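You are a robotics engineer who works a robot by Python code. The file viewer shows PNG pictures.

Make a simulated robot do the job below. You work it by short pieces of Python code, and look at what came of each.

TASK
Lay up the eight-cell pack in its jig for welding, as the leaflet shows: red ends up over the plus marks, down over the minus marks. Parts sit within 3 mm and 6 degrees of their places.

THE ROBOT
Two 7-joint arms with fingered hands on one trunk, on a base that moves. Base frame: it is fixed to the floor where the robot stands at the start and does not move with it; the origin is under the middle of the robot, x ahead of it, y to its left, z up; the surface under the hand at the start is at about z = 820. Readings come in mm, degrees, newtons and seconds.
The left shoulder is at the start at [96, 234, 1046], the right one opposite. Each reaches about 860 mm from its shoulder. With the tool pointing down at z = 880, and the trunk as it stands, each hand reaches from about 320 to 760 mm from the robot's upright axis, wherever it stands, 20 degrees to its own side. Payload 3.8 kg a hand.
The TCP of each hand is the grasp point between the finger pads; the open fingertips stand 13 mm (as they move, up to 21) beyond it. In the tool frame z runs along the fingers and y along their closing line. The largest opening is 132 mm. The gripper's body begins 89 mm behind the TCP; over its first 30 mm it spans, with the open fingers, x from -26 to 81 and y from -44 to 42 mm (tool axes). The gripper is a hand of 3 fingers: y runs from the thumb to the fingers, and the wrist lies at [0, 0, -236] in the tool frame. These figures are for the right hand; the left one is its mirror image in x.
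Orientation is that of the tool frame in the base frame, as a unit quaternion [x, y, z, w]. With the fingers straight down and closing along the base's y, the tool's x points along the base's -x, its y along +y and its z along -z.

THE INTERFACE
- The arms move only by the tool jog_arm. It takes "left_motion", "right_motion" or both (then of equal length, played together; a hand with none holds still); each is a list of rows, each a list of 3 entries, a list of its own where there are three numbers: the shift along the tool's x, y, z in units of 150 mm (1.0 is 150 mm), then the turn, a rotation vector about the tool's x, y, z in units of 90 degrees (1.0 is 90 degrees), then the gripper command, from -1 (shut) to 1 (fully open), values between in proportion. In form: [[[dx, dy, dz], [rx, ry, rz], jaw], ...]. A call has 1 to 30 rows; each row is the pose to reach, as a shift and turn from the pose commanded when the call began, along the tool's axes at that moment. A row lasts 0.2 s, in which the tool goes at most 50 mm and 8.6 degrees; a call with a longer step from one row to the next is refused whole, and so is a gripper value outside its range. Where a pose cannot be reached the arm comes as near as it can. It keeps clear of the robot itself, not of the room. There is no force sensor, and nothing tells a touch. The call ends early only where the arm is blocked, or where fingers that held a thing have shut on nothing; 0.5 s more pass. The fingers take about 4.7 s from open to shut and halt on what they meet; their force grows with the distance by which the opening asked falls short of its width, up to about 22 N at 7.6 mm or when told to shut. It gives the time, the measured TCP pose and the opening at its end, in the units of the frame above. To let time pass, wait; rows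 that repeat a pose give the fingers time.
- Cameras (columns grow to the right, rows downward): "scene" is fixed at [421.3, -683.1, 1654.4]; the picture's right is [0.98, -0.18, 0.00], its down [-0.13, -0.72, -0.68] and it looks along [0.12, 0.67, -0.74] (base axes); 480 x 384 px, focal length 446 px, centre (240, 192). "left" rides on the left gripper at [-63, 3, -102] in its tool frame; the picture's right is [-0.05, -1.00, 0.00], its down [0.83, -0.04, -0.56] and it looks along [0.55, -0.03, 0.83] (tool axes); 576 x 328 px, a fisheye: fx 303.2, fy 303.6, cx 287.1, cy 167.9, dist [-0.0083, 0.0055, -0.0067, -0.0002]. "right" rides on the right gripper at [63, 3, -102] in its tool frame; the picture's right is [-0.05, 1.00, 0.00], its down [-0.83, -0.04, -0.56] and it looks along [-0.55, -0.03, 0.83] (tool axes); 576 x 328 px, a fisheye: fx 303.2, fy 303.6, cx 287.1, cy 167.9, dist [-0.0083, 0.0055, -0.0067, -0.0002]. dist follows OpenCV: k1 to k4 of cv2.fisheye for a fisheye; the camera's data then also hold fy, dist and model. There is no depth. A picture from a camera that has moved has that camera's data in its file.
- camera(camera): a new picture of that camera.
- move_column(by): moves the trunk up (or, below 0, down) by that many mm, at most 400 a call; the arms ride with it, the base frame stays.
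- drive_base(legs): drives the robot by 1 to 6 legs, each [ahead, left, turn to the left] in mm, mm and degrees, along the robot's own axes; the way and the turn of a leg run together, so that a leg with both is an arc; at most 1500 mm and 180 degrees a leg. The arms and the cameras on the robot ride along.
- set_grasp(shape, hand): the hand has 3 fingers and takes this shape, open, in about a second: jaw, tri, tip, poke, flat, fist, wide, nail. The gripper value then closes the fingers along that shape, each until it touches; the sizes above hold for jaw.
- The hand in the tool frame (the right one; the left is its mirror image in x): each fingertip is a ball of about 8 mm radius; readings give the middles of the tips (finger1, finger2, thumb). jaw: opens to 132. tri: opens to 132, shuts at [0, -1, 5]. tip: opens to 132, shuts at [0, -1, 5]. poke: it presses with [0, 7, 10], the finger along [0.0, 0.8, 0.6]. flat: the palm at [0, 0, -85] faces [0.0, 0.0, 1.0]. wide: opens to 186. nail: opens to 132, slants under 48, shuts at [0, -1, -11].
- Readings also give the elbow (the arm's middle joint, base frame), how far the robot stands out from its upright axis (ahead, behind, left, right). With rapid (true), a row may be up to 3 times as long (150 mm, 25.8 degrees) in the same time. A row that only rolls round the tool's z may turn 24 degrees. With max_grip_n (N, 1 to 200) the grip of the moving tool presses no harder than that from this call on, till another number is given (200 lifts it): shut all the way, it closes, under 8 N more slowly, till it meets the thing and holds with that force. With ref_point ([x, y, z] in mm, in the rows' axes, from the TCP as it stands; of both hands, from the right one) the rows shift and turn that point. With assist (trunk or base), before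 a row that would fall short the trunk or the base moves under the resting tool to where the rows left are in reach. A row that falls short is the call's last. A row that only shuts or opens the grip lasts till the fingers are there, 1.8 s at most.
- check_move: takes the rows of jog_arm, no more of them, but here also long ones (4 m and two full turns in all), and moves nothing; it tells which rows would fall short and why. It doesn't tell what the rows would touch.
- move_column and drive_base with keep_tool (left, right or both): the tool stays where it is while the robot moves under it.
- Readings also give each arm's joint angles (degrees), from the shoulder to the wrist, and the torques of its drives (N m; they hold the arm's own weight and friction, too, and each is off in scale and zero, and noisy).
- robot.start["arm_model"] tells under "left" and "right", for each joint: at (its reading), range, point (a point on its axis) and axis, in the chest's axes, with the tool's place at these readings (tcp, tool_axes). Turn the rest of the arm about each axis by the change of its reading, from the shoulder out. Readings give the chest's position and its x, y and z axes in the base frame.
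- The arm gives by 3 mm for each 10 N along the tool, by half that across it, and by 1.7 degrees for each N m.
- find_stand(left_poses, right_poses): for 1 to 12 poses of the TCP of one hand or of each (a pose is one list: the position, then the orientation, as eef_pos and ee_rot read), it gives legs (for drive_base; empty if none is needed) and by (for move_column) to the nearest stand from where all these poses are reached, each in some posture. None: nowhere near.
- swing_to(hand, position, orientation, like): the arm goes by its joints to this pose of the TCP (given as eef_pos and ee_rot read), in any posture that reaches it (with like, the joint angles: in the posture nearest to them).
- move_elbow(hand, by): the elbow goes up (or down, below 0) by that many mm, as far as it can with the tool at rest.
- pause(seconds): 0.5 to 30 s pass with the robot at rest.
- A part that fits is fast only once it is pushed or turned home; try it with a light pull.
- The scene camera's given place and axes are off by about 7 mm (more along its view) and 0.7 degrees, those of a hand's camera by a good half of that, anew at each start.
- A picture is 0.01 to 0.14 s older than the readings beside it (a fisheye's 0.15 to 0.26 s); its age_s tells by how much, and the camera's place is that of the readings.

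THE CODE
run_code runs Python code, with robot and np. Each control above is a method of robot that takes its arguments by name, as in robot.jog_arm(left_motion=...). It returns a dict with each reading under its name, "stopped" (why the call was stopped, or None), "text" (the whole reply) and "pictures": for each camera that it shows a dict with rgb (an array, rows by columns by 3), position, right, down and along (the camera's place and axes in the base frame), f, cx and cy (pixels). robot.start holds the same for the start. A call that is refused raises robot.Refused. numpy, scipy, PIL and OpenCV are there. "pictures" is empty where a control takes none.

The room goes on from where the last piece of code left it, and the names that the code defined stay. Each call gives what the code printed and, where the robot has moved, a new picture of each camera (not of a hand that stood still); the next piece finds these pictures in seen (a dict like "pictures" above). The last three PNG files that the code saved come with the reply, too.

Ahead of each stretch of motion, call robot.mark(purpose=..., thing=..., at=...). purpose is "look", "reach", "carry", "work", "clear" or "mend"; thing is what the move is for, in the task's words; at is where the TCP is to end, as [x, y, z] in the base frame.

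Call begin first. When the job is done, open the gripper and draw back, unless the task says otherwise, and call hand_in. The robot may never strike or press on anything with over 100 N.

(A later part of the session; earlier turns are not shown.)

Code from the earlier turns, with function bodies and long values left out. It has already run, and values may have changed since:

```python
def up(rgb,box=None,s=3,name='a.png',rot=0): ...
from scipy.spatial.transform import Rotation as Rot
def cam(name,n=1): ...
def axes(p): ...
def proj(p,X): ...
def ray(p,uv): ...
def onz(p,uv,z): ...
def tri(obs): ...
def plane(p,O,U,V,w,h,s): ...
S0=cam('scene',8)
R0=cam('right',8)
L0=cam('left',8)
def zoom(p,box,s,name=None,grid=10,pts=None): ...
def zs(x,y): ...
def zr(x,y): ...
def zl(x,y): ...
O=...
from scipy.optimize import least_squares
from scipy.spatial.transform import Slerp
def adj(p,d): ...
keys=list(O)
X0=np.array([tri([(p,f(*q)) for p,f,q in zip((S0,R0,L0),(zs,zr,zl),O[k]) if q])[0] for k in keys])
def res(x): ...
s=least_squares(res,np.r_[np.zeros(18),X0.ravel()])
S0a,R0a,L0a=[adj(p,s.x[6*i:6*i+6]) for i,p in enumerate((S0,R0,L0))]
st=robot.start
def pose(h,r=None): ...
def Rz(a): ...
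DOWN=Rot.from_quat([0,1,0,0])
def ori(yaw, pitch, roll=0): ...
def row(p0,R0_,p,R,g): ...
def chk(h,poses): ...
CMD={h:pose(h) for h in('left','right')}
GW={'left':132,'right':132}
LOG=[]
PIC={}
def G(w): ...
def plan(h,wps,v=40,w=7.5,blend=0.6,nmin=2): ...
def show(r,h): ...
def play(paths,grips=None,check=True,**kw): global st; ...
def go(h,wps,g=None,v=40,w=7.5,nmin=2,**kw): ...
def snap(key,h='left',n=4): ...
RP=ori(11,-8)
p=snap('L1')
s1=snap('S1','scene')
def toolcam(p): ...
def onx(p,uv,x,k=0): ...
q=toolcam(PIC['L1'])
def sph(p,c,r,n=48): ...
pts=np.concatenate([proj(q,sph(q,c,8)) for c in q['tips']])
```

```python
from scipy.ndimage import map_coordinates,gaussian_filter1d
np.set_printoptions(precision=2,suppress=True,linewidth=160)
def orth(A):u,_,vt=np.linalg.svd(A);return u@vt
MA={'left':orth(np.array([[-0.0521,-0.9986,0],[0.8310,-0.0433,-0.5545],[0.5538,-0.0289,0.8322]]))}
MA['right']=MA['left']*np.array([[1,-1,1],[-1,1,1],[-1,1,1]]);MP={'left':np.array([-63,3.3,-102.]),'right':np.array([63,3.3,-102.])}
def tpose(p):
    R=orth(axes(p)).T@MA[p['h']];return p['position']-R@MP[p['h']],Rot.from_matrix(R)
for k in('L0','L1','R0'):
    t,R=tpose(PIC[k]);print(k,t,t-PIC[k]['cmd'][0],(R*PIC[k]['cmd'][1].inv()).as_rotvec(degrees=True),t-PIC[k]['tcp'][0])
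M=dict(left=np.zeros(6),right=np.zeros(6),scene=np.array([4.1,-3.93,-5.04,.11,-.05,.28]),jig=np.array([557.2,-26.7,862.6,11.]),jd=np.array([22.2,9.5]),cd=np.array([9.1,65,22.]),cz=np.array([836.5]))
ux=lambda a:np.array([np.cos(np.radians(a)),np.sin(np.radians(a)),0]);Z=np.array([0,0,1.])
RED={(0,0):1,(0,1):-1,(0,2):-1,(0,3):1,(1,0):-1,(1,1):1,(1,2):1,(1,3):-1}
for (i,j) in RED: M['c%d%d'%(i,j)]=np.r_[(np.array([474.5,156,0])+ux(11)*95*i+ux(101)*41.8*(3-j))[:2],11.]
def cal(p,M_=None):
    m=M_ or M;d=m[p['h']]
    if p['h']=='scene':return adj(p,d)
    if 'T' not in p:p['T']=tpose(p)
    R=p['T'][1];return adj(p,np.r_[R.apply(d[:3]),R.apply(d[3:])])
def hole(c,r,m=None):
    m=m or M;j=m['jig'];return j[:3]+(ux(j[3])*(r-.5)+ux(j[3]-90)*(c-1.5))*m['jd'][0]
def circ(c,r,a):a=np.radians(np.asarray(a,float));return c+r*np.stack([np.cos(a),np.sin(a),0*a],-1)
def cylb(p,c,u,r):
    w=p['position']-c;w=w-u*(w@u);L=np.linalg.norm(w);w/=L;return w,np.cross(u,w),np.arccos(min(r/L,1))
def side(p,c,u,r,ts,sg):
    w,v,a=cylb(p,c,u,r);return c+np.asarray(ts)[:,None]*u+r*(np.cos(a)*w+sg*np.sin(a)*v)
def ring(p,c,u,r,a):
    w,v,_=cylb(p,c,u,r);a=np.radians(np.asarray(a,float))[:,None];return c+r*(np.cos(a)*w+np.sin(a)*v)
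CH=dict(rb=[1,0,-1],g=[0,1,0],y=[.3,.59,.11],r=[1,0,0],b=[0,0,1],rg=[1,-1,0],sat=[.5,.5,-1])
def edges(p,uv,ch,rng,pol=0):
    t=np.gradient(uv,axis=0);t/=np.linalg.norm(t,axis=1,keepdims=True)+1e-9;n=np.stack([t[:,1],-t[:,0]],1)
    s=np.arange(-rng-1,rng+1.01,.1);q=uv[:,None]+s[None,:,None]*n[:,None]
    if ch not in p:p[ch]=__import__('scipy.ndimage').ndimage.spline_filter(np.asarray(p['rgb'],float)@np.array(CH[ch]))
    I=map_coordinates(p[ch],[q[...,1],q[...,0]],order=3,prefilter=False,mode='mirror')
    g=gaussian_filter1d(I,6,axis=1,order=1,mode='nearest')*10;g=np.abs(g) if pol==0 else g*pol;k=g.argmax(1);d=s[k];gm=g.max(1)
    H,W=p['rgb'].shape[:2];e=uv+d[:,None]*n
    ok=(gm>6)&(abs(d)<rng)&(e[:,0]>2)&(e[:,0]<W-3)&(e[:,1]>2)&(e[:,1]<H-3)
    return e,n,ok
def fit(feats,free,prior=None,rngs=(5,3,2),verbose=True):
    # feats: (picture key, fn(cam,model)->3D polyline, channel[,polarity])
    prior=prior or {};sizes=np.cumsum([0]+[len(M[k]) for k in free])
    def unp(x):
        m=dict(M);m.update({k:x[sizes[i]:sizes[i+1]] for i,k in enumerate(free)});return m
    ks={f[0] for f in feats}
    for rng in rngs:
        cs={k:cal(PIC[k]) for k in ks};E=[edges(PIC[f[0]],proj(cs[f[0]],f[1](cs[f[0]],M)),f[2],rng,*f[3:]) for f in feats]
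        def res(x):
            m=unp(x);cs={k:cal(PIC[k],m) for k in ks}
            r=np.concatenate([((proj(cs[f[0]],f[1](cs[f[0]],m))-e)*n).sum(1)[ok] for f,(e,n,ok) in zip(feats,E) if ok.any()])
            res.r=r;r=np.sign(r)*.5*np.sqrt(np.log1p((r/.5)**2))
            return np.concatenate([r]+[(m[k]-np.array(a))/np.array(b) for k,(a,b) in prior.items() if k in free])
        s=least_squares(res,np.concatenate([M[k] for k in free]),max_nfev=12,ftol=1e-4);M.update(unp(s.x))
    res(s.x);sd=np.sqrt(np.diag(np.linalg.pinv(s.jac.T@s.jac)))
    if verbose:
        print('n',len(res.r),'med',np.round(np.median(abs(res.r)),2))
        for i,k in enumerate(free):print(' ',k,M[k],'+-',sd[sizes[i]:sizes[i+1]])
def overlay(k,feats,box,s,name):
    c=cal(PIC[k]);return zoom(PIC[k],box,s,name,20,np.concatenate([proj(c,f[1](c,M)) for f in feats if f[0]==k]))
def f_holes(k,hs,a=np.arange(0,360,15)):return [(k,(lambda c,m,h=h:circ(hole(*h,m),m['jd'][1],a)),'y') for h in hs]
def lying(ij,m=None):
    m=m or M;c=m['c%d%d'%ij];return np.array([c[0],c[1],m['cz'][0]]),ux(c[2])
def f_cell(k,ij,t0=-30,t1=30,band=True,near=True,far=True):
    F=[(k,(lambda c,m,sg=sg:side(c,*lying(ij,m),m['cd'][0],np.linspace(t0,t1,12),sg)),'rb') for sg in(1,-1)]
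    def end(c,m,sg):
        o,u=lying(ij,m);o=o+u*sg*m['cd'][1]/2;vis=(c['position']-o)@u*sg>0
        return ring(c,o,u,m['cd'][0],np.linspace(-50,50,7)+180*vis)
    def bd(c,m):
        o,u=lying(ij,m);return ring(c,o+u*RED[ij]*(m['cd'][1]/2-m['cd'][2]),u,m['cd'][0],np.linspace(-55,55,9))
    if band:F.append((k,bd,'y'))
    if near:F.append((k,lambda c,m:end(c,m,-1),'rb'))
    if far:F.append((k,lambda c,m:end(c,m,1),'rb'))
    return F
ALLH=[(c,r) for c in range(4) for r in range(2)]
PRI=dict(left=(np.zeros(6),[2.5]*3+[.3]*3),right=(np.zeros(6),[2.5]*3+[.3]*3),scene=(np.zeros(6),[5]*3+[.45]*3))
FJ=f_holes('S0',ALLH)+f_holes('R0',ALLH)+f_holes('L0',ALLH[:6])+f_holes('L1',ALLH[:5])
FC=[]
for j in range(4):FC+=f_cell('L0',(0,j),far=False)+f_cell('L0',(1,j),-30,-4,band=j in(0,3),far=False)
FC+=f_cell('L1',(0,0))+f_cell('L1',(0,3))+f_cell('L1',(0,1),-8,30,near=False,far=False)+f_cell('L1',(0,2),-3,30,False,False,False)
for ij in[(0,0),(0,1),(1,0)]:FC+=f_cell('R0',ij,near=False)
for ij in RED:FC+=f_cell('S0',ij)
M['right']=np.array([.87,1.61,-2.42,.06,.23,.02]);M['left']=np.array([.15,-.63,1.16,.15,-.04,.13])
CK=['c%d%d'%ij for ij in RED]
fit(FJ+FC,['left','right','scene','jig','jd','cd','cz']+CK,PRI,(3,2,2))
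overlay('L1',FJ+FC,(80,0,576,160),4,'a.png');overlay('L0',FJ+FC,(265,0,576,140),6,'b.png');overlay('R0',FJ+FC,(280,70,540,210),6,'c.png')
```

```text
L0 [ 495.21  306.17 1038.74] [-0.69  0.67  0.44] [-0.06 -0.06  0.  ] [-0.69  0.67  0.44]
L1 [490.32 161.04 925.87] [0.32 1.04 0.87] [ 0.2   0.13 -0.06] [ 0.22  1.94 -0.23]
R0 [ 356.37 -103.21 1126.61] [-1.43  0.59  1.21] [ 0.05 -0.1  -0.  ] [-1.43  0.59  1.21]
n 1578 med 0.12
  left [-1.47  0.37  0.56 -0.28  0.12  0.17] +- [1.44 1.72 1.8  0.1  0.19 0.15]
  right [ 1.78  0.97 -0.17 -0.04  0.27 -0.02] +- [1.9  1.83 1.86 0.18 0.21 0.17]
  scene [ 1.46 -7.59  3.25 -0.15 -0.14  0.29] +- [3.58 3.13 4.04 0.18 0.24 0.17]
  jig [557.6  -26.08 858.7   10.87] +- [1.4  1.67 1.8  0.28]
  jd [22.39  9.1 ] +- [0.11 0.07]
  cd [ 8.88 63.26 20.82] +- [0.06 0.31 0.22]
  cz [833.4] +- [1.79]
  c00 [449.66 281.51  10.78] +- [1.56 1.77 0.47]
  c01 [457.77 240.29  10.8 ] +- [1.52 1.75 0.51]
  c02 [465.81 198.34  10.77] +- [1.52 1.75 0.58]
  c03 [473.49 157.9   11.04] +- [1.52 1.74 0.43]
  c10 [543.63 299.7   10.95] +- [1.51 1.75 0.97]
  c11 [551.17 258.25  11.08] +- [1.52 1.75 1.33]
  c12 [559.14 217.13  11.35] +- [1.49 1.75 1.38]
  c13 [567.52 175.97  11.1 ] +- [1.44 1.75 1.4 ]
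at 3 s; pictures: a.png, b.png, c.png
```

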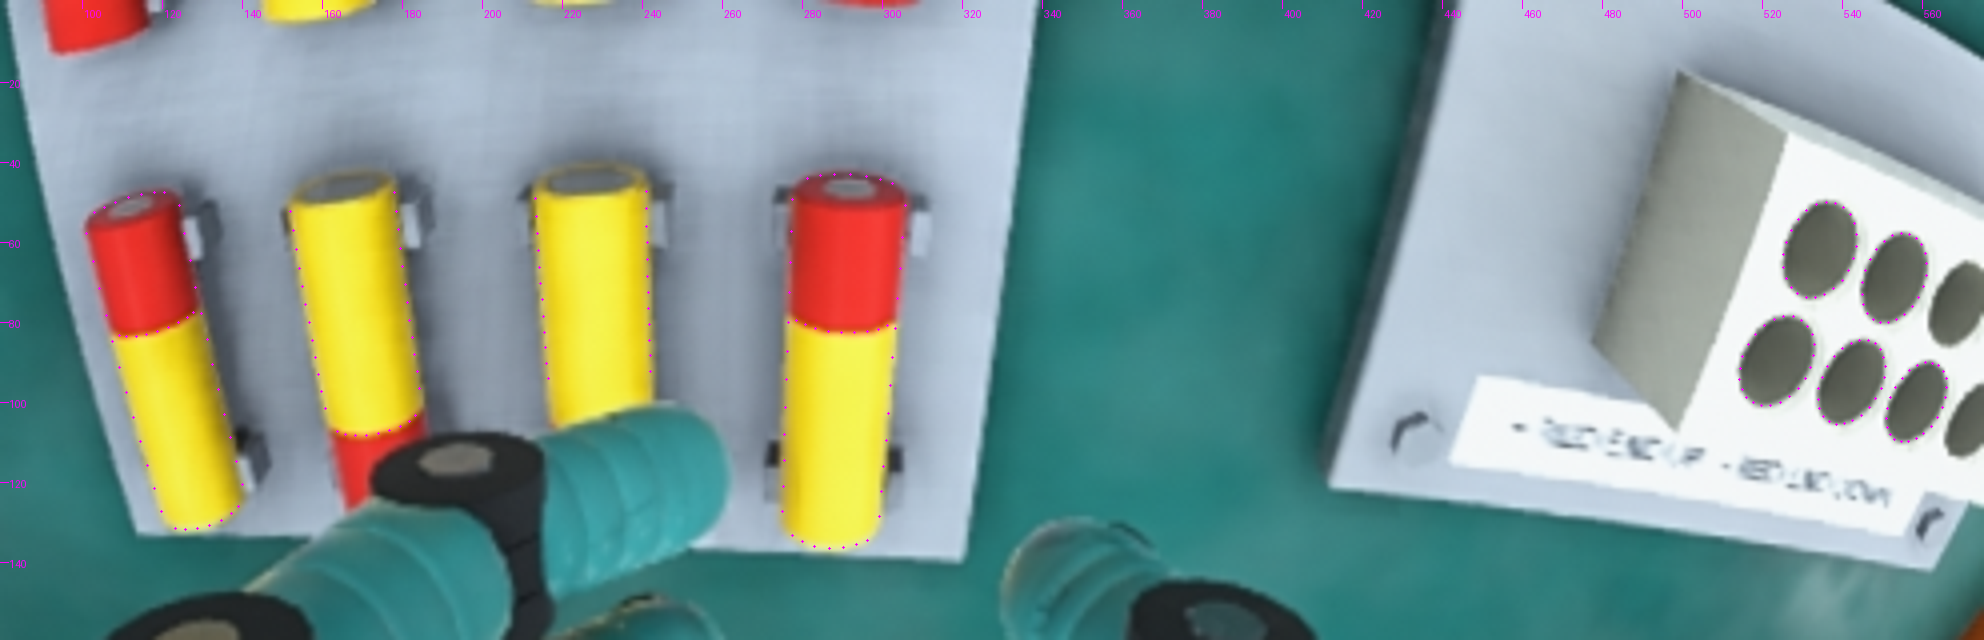

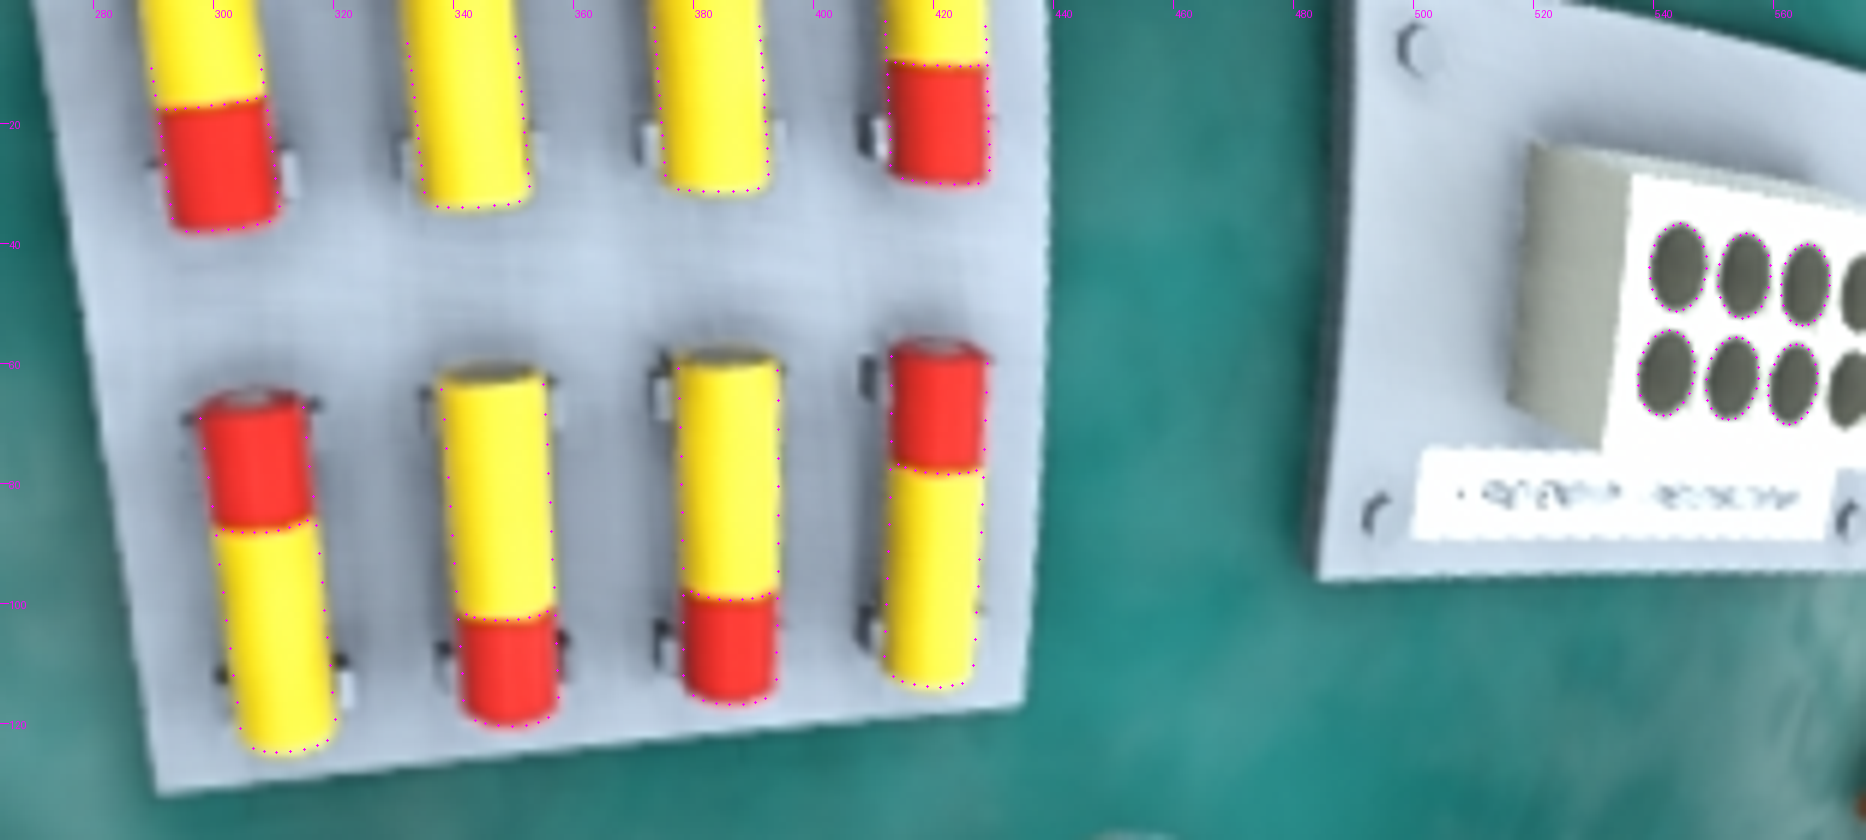

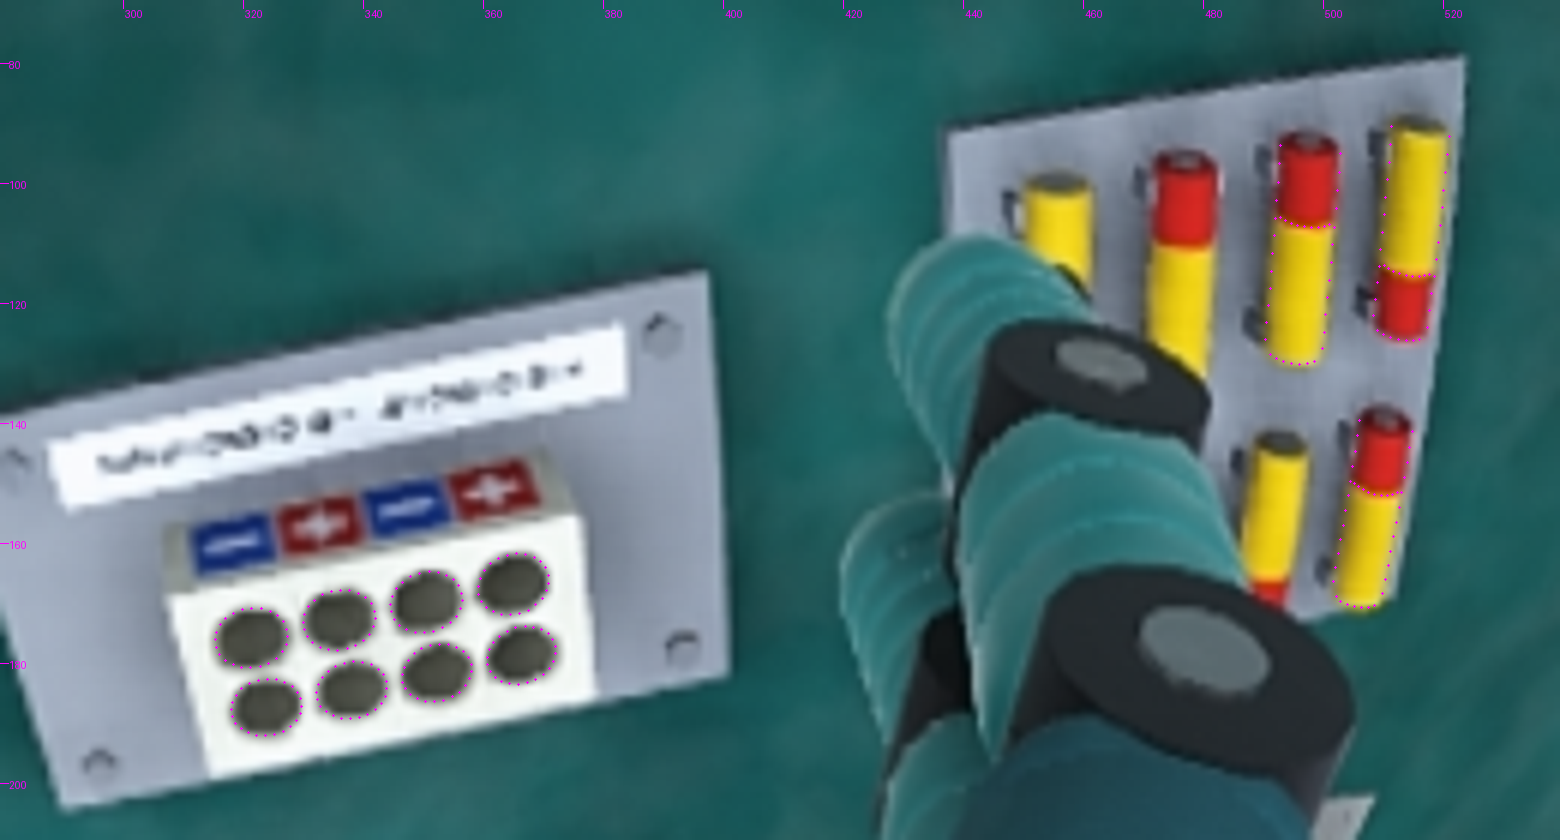

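```python
M['tr']=np.array([8.,8.])
def f_tip(k,c0,i,a0,a1):
    p=PIC[k];cal(p);t,R=p['T']
    return [(k,lambda c,m:sph(c,t+R.apply(c0),m['tr'][i],np.linspace(a0,a1,16)),'y')]
FT=f_tip('L1',[-12,22.2,5],0,-75,50)+f_tip('L1',[12,22.2,5],0,-60,50)+f_tip('L1',[0,-23.2,4.3],1,150,265)
FT+=f_tip('L0',[-12,74,4.6],0,-110,20)+f_tip('L0',[12,74,4.6],0,-80,20)+f_tip('L0',[0,-75.1,4],1,170,290)
FTR=f_tip('R0',[12,74,4.6],0,165,290)+f_tip('R0',[-12,74,4.6],0,165,260)+f_tip('R0',[0,-75.1,4],1,-110,10)
M['left'][:3]=[4,1.5,0];M['right'][:3]=0
overlay('L1',FT,(190,80,390,200),6,'a.png');overlay('L0',FT,(80,80,500,200),4,'b.png');overlay('R0',FTR,(80,80,500,200),4,'c.png')
```

```text
at 3 s; pictures: a.png, b.png, c.png
```

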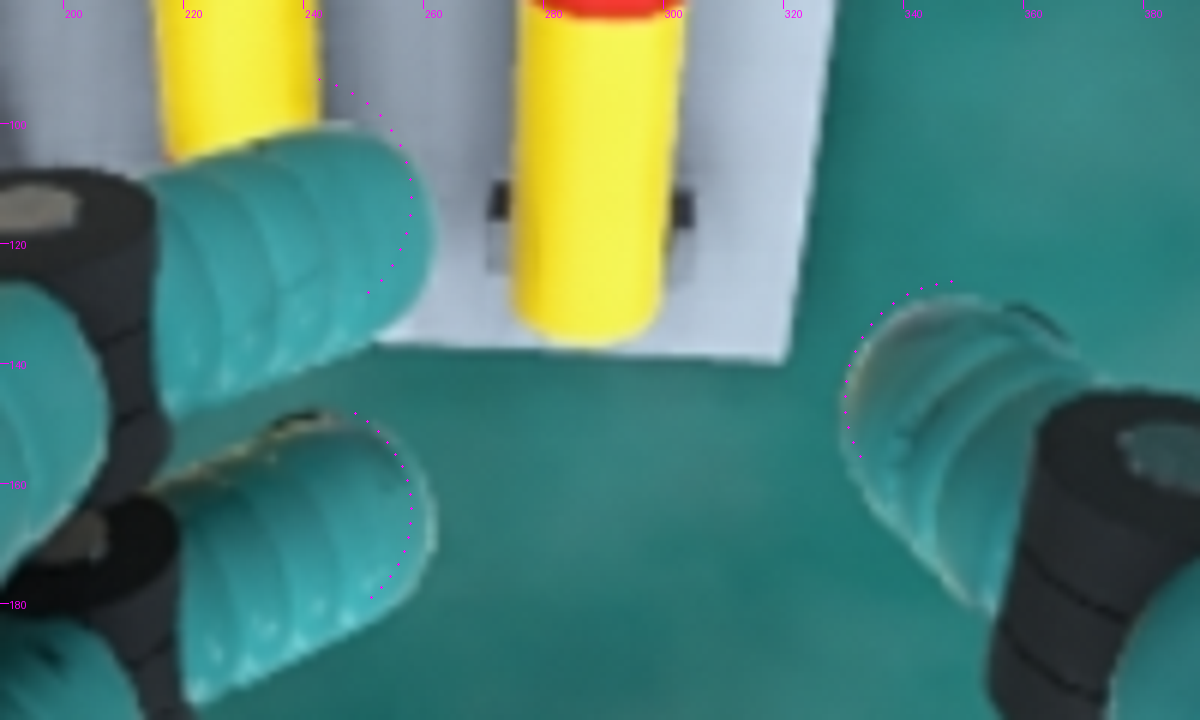

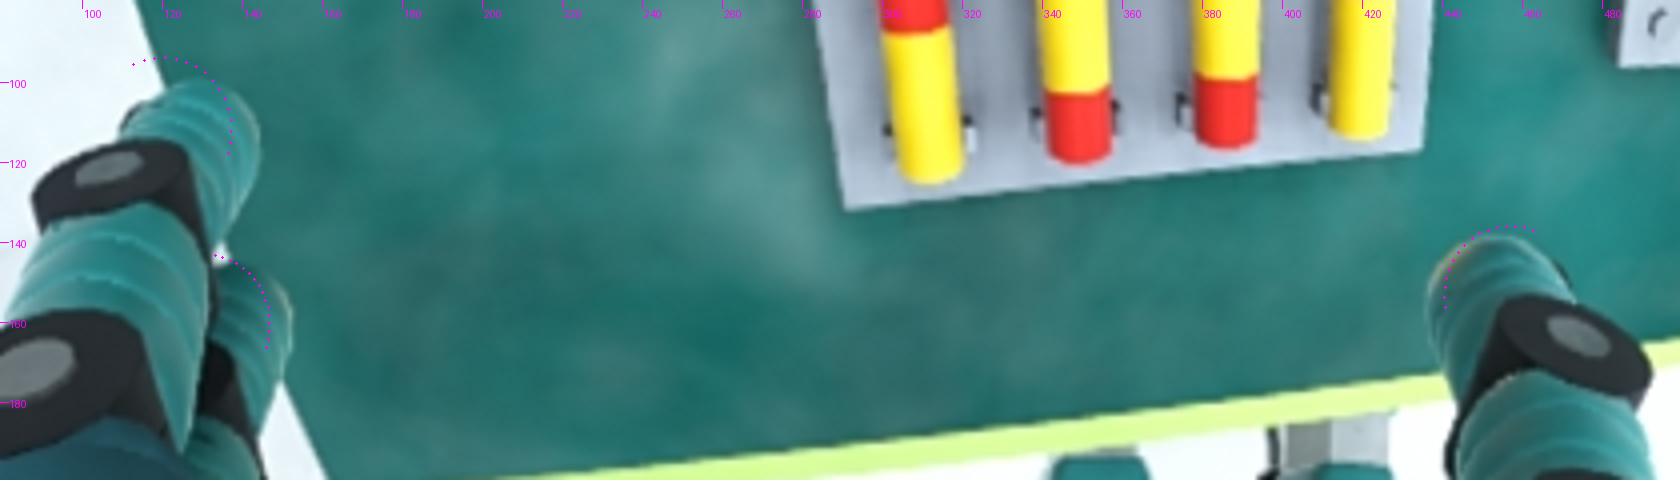

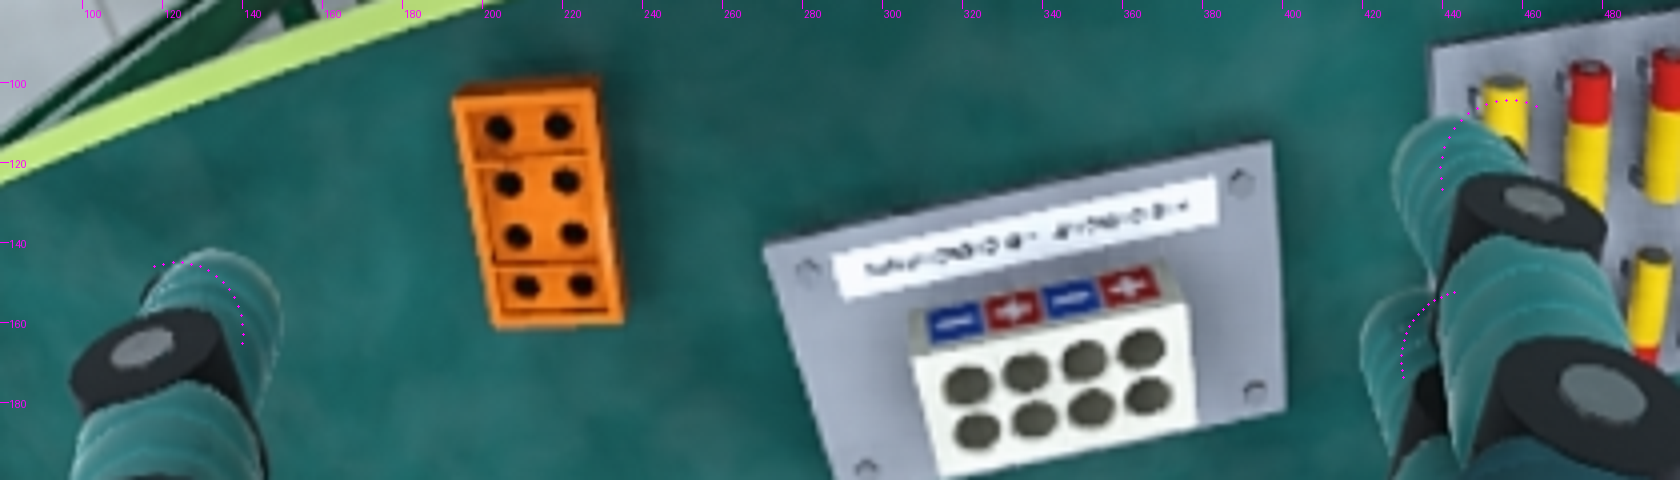

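```python
M['wr']=np.array([37.5])
def f_ball(k,X,key,i,a0,a1,ch='y'): return [(k,lambda c,m:sph(c,X,m[key][i],np.linspace(a0,a1,14)),ch)]
def TP(k,v):cal(PIC[k]);t,R=PIC[k]['T'];return t+R.apply(v)
FW=f_ball('S1',TP('L1',[0,0,-236]),'wr',0,20,120)+f_ball('S1',TP('L1',[0,0,-236]),'wr',0,265,320)+f_ball('S0',TP('R0',[0,0,-236]),'wr',0,205,250)+f_ball('S0',TP('R0',[0,0,-236]),'wr',0,270,330)
FX=sum([f_ball('S1',TP('L1',v),'tr',0,0,340) for v in([-12,22.2,5],[12,22.2,5],[0,-23.2,4.3])],[])+sum([f_ball('S0',TP('L0',v),'tr',0,0,340) for v in([-12,74,5],[12,74,5],[0,-75,4.3])],[])
overlay('S1',FW+FX,(180,25,250,160),10,'a.png');overlay('S0',FW+FX,(70,0,240,100),10,'b.png')
```

```text
at 3 s; pictures: a.png, b.png
```

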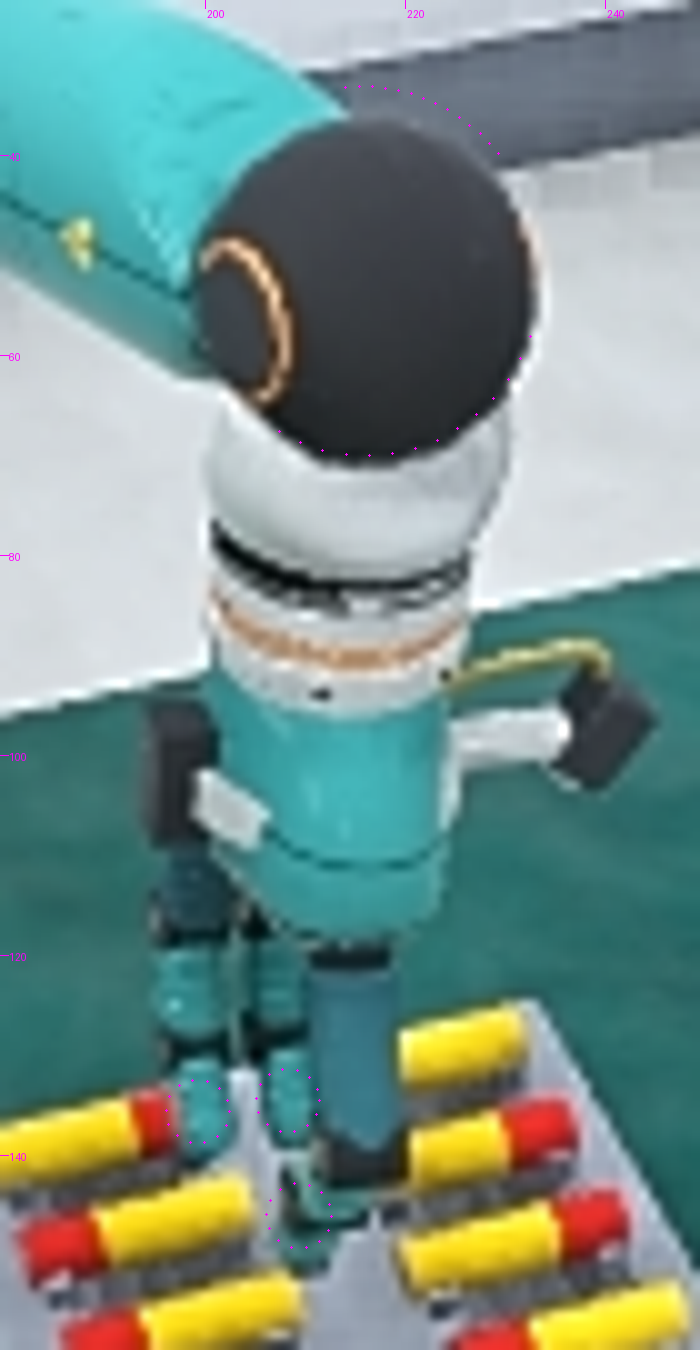

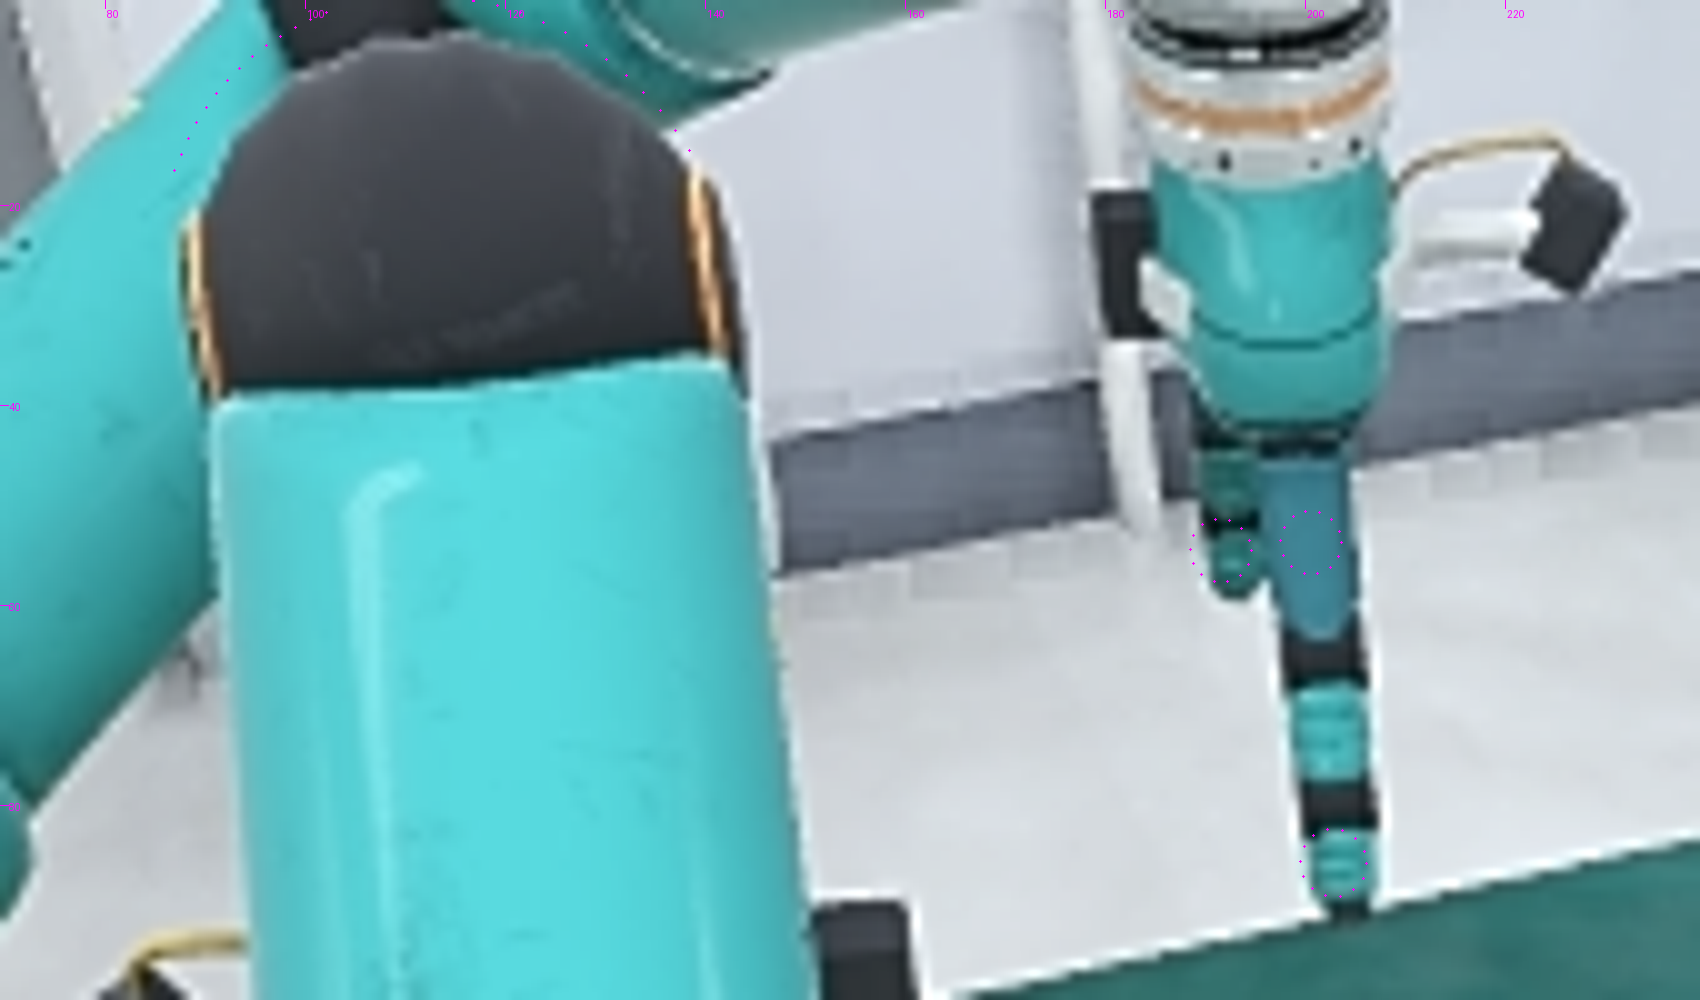

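```python
M['left']=np.array([-.5,1.5,-5.5,-.28,.12,.17]);M['right']=np.array([2.7,2.1,-6.3,-.04,.27,-.02]);M['scene'][:3]+=[-1,1.1,6]
M['jig'][:3]+=[-1,1.1,6];M['cz']+=6;M['wr'][:]=35
for k in CK:M[k][:2]+=[-1,1.1]
PRI=dict(left=(np.zeros(6),[3,3,5]+[.3]*3),right=(np.zeros(6),[3,3,5]+[.3]*3),scene=(np.zeros(6),[6]*3+[.45]*3))
fit(FJ+FC+FT+FTR+FW,['left','right','scene','jig','jd','cd','cz','tr','wr']+CK,PRI,(3,2,2))
overlay('L1',FT,(190,80,390,200),6,'a.png');overlay('L0',FT,(80,80,500,200),4,'b.png');overlay('S1',FW+FX,(180,25,250,160),8,'c.png')
c={k:cal(PIC[k]) for k in PIC}
for k,v in O.items():
    if k[0]!='h':print(k,*tri([(c[p],f(*q)) for p,f,q in zip(('S0','R0','L0'),(zs,zr,zl),v) if q]))
z1=lambda x,y:np.array([190+x/8-.5,30+y/8-.5]);z2=lambda x,y:np.array([400+x/8-.5,y/8-.5])
print('tray',tri([(c['L1'],z1(1047,886)),(c['L0'],zl(1025,705)),(c['R0'],zr(1290,111))]))
print('block foot',tri([(c['L1'],z2(622,685)),(c['L0'],zl(1506,402))]),tri([(c['L1'],z2(797,140)),(c['L0'],zl(1532,140))]))
print('plate',tri([(c['L1'],z2(97,975)),(c['L0'],zl(1318,581)),(c['R0'],zr(1090,227))]))
```

```text
n 1767 med 0.19
  left [-0.52  2.66 -4.11 -0.26  0.15  0.04] +- [0.3  0.26 0.38 0.05 0.13 0.09]
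  right [ 3.91  3.26 -5.29  0.05  0.12 -0.03] +- [0.35 0.29 0.44 0.05 0.09 0.08]
  scene [ 1.71 -8.23  5.    0.04 -0.22  0.43] +- [1.38 1.98 1.28 0.09 0.09 0.12]
  jig [557.27 -24.19 863.29  10.97] +- [0.35 0.39 0.45 0.25]
  jd [22.43  9.11] +- [0.09 0.07]
  cd [ 8.88 63.32 20.83] +- [0.06 0.31 0.22]
  cz [838.17] +- [0.44]
  tr [8.11 8.33] +- [0.15 0.17]
  wr [35.15] +- [0.44]
  c00 [448.61 283.43  10.9 ] +- [0.49 0.29 0.45]
  c01 [456.85 242.23  10.94] +- [0.46 0.26 0.49]
  c02 [465.01 200.29  10.89] +- [0.5  0.27 0.57]
  c03 [472.74 159.85  11.19] +- [0.39 0.24 0.41]
  c10 [542.64 301.86  11.05] +- [0.49 0.4  0.94]
  c11 [550.24 260.5   11.4 ] +- [0.54 0.5  1.31]
  c12 [558.3  219.38  11.58] +- [0.53 0.54 1.36]
  c13 [566.76 178.23  11.34] +- [0.44 0.53 1.35]
pl_nl [470.3   59.71 829.27] [array([ 0. , -0.2]), array([-0.4, -0.2]), array([-0. , -0.1])]
pl_fl [597.55  85.26 829.37] [array([ 0. , -0.1]), array([-0.1, -0.1])]
pl_nr [ 509.8  -134.77  826.49] [array([ 0.2, -0.2]), array([-0.2, -0.3])]
pl_fr [ 634.88 -110.62  830.17] [array([ 0.1, -0.2]), array([-0.2, -0.3])]
bk_nl [519.24  21.2  863.79] [array([ 0.2, -0.2]), array([-0.5,  0.1]), array([-0.5,  0.4])]
bk_fl [575.86  32.16 864.55] [array([ 0. , -0.1]), array([-0.1,  0.1]), array([-0.2,  0.1])]
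bk_nr [538.74 -79.61 863.56] [array([-0.1,  0.1]), array([0.1, 0.2])]
bk_fr [595.48 -69.15 865.96] [array([-0.,  0.]), array([0., 0.])]
tr_nl [397.52 300.04 827.27] [array([ 0.1, -0.2]), array([ 0.1, -0.5]), array([ 0.4, -0.5])]
tr_nr [432.16 123.75 827.55] [array([ 0.1, -0. ]), array([-0. , -0.1]), array([0., 0.])]
tr_fl [582.84 335.31 829.08] [array([ 0. , -0.2]), array([-0.3, -0.2])]
c_nr [ 436.57 -242.34  834.83] [array([ 0.1, -0.1]), array([-0.1, -0.2])]
c_nl [ 437.04 -188.43  834.12] [array([ 0.2, -0.2]), array([-0.2, -0.4])]
c_fl [ 536.21 -191.09  835.19] [array([-0.1,  0.1]), array([0.1, 0.1])]
c_fr [ 534.49 -244.99  836.87] [array([ 0.2, -0.2]), array([-0.1, -0.2])]
ch0 [ 452.53 -204.97  831.11] [array([ 0., -0.]), array([-0., -0.])]
ch1 [ 451.77 -227.72  831.  ] [array([ 0.1, -0.1]), array([-0.1, -0.1])]
ch6 [ 519.66 -206.44  831.1 ] [array([-0.,  0.]), array([0., 0.])]
ch7 [ 519.29 -229.02  831.1 ] [array([ 0., -0.]), array([-0., -0.])]
tray (array([432.04, 123.92, 828.03]), [array([ 0.4, -0.5]), array([0. , 0.2]), array([ 0.2, -0.1])])
block foot (array([519.26,  21.12, 830.69]), [array([-0. , -0.1]), array([0., 0.])]) (array([575.58,  38.6 , 839.25]), [array([ 0.1, -0.3]), array([-0. ,  0.2])])
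plate (array([470.34,  60.04, 830.04]), [array([-0.1, -0.1]), array([0.1, 0. ]), array([ 0., -0.])])
at 3 s; pictures: a.png, b.png, c.png
```

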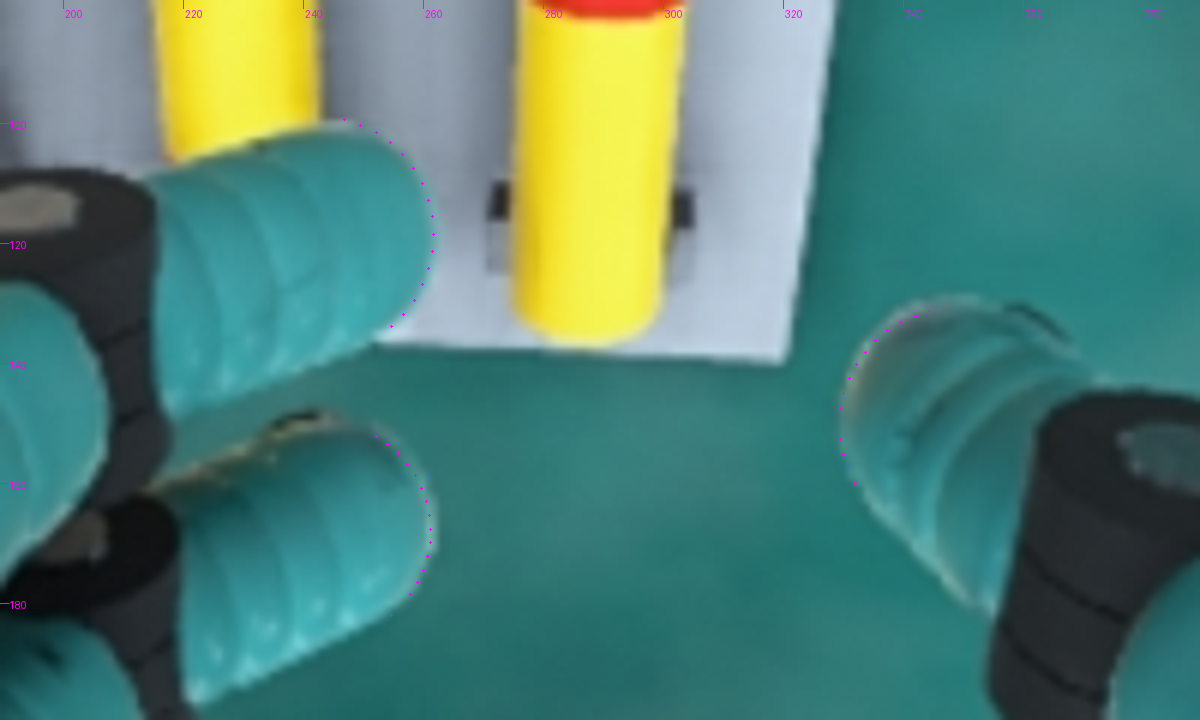

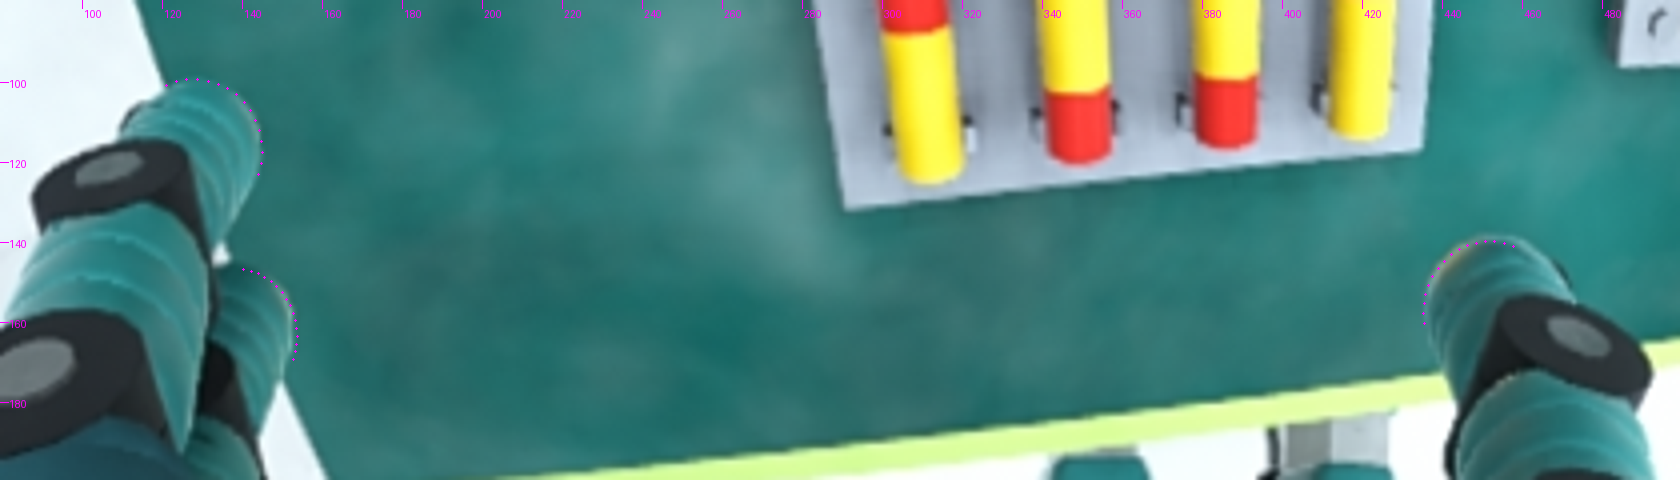

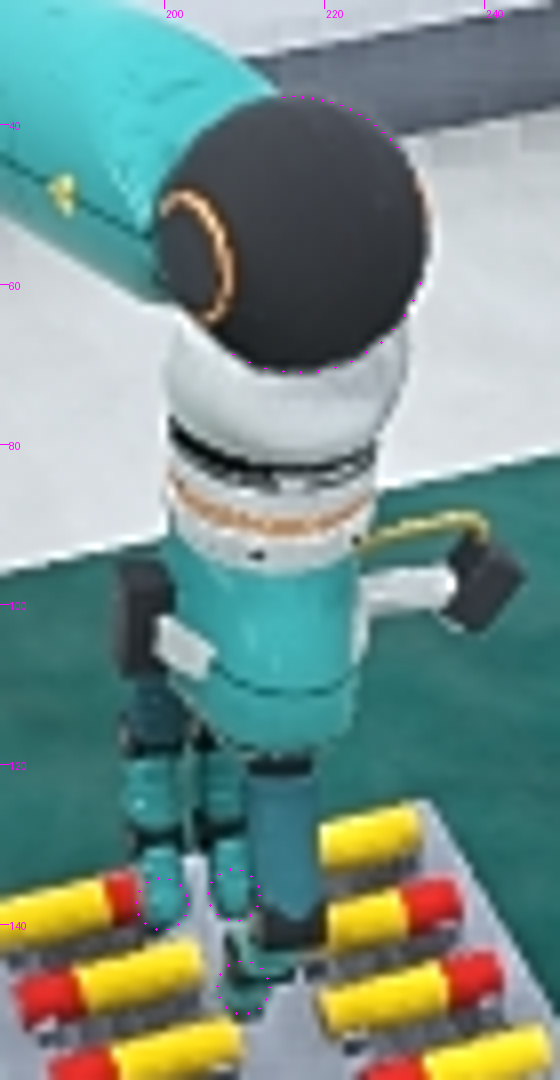

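```python
def tcam(k):
    p=cal(PIC[k]);t,R=PIC[k]['T'];q=dict(p);q['position']=R.inv().apply(p['position']-t)
    for a in('right','down','along'):q[a]=R.inv().apply(p[a])
    return q
q=tcam('L1')
for n,uv,x in[('f dist',(582,345),-21),('f dist L',(517,358),-21),('f dist R',(648,345),-21),('f mid',(384,486),-22),('t dist',(1159,469),-9),('t mid',(1389,619),-10),('f2 dist',(603,508),3)]:
    print(n,onx(q,np.array(uv)/3-.5,x))
o,u=lying((0,3));v=np.cross(Z,u);c1=cal(PIC['L1'])
def cf(X):return np.array([(X-o)@u,(X-o)@v,X[2]])
for n,(a,b) in dict(R=((975,148),(984,182)),L=((668,134),(663,167)),R2=((926,652),(929,704)),L2=((652,643),(647,693))).items():
    print(n,cf(onz(c1,z1(*a),828.5)),[cf(onz(c1,z1(*b),z)) for z in(832.5,834.5,836.5)])
print(cf(onz(c1,z1(975,274),834.5)),cf(onz(c1,z1(943,274),834.5)))
zoom(PIC['L1'],(90,30,320,145),8,'a.png')
```

```text
f dist [-21.    36.94 -11.79]
f dist L [-21.    43.81 -15.58]
f dist R [-21.    29.01 -11.46]
f mid [-22.    46.87 -44.47]
t dist [ -9.   -33.01 -13.65]
t mid [-10.   -51.67 -43.03]
f2 dist [  3.    37.11 -10.14]
R [ 28.76 -13.04 828.5 ] [array([ 27.2 , -13.68, 832.5 ]), array([ 27.92, -13.5 , 834.5 ]), array([ 28.64, -13.33, 836.5 ])]
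L [ 28.59  12.28 828.5 ] [array([ 27.05,  12.42, 832.5 ]), array([ 27.77,  12.32, 834.5 ]), array([ 28.49,  12.22, 836.5 ])]
R2 [-20.83 -12.76 828.5 ] [array([-24.01, -13.16, 832.5 ]), array([-22.75, -12.99, 834.5 ]), array([-21.49, -12.82, 836.5 ])]
L2 [-21.27  12.64 828.5 ] [array([-24.26,  12.82, 832.5 ]), array([-23.  ,  12.72, 834.5 ]), array([-21.74,  12.61, 836.5 ])]
[ 19.7  -13.46 834.5 ] [ 19.51 -10.83 834.5 ]
at 3 s; pictures: a.png
```

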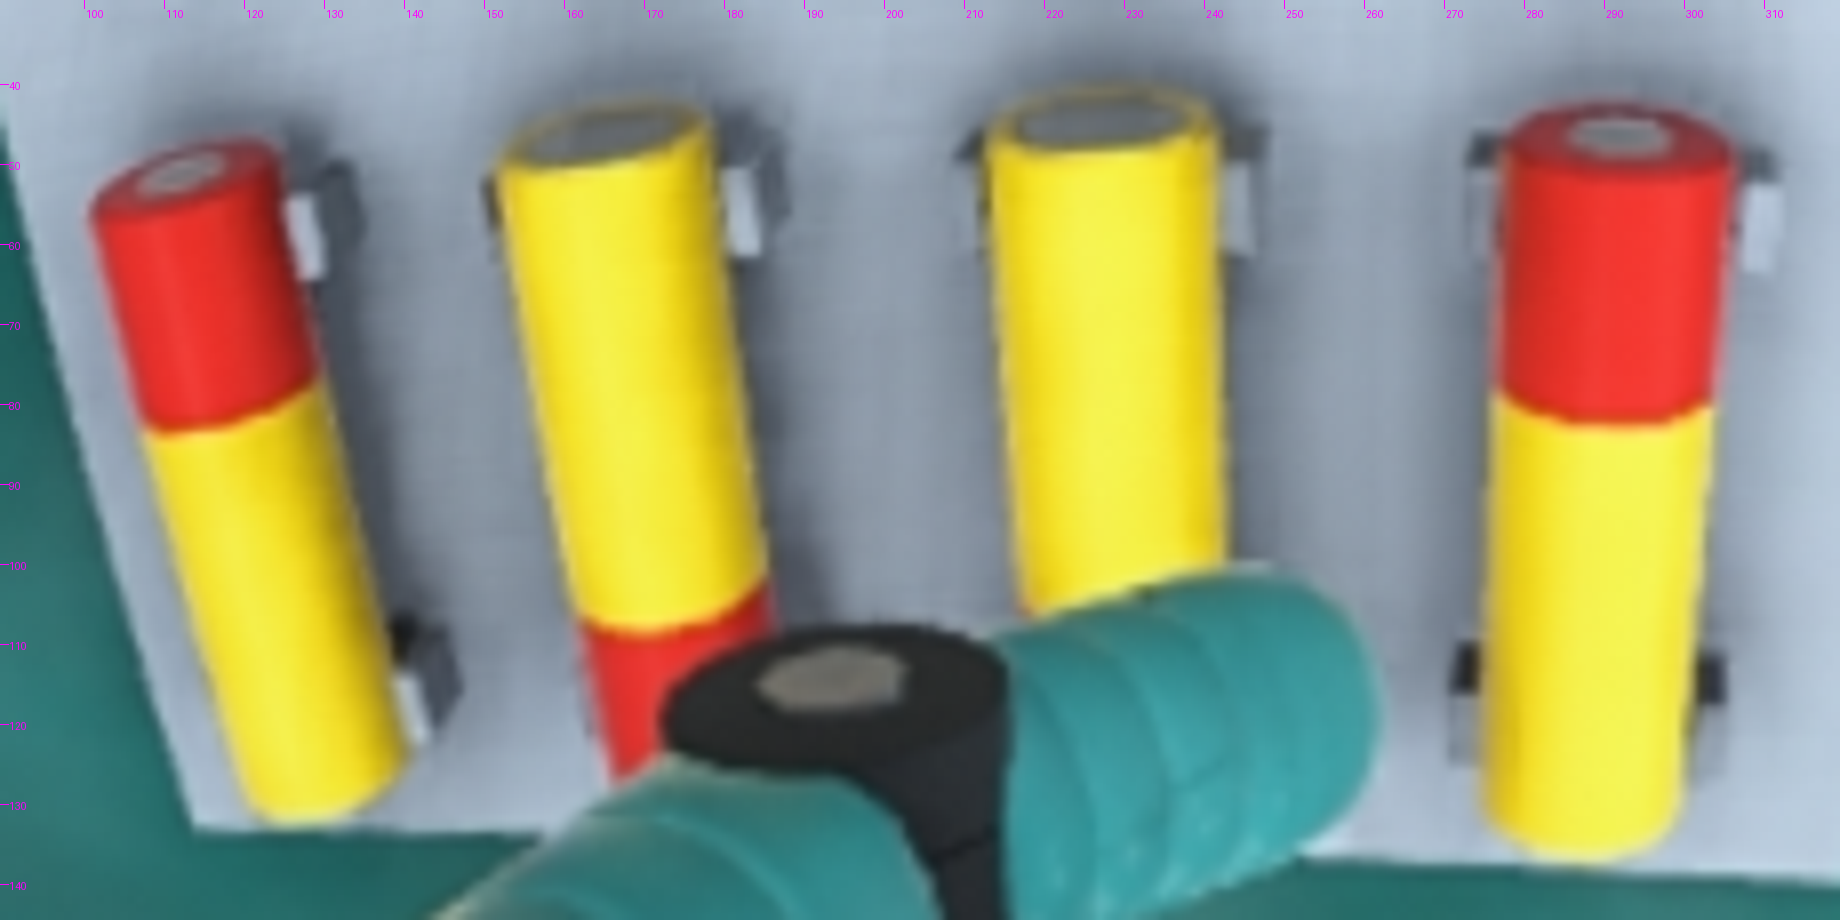

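```python
ERR={'left':(np.zeros(3),Rot.identity()),'right':(np.zeros(3),Rot.identity())}
def look(key,h='left',n=4):
    p=snap(key,h,n);cal(p);t,R=p['T'];ERR[h]=(t-CMD[h][0],R*CMD[h][1].inv())
    print(key,'true',t,'err',ERR[h][0],ERR[h][1].as_rotvec(degrees=True));return p
def cm(h,p,R,e=None):
    e=e or ERR[h];return np.asarray(p,float)-e[0],e[1].inv()*R
def grasp(ij,uo=16,H=3.9,vo=0,b=18):
    o,u=lying(ij);R=ori(M['c%d%d'%ij][2],-b)
    return o+u*uo+Z*H+np.cross(Z,u)*vo-R.apply([0,-.4,5]),R
ERR['left']=(PIC['L1']['T'][0]-CMD['left'][0],PIC['L1']['T'][1]*CMD['left'][1].inv())
g,R=grasp((0,3),vo=-1.3);print(g)
go('left',[cm('left',g+Z*20,R)],g=22.5,v=30)
look('L2')
F2=f_cell('L2',(0,3),-25,30,near=False)+f_cell('L2',(1,3),-30,-10,far=False)+f_cell('L2',(1,2),-30,-10,False,far=False)+f_cell('L2',(1,1),-30,-10,False,far=False)
overlay('L2',F2,(0,0,576,328),3,'a.png')
```

```text
[490.12 162.37 846.82]
left t 4.6 stop None pos [489.  160.4 868.8] err [-0.8  -0.93  2.85] [-0.15, 0.02, -0.26] grip 23.0 [[-11.5, 18.9, 4.7], [11.9, 19.1, 4.8], [0.1, -19.9, 4.5]] q [116.0, 63.5, -74.9, 92.8, -66.0, 97.3, -22.3] elb [367.3, 402.7, 1085.8] chest [49.2, -0.4, 1039.1]
L2 true [490.27 160.16 867.38] err [ 0.47 -1.17  1.43] [-0.29 -0.03 -0.31]
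at 5 s; pictures: scene, left, a.png
```

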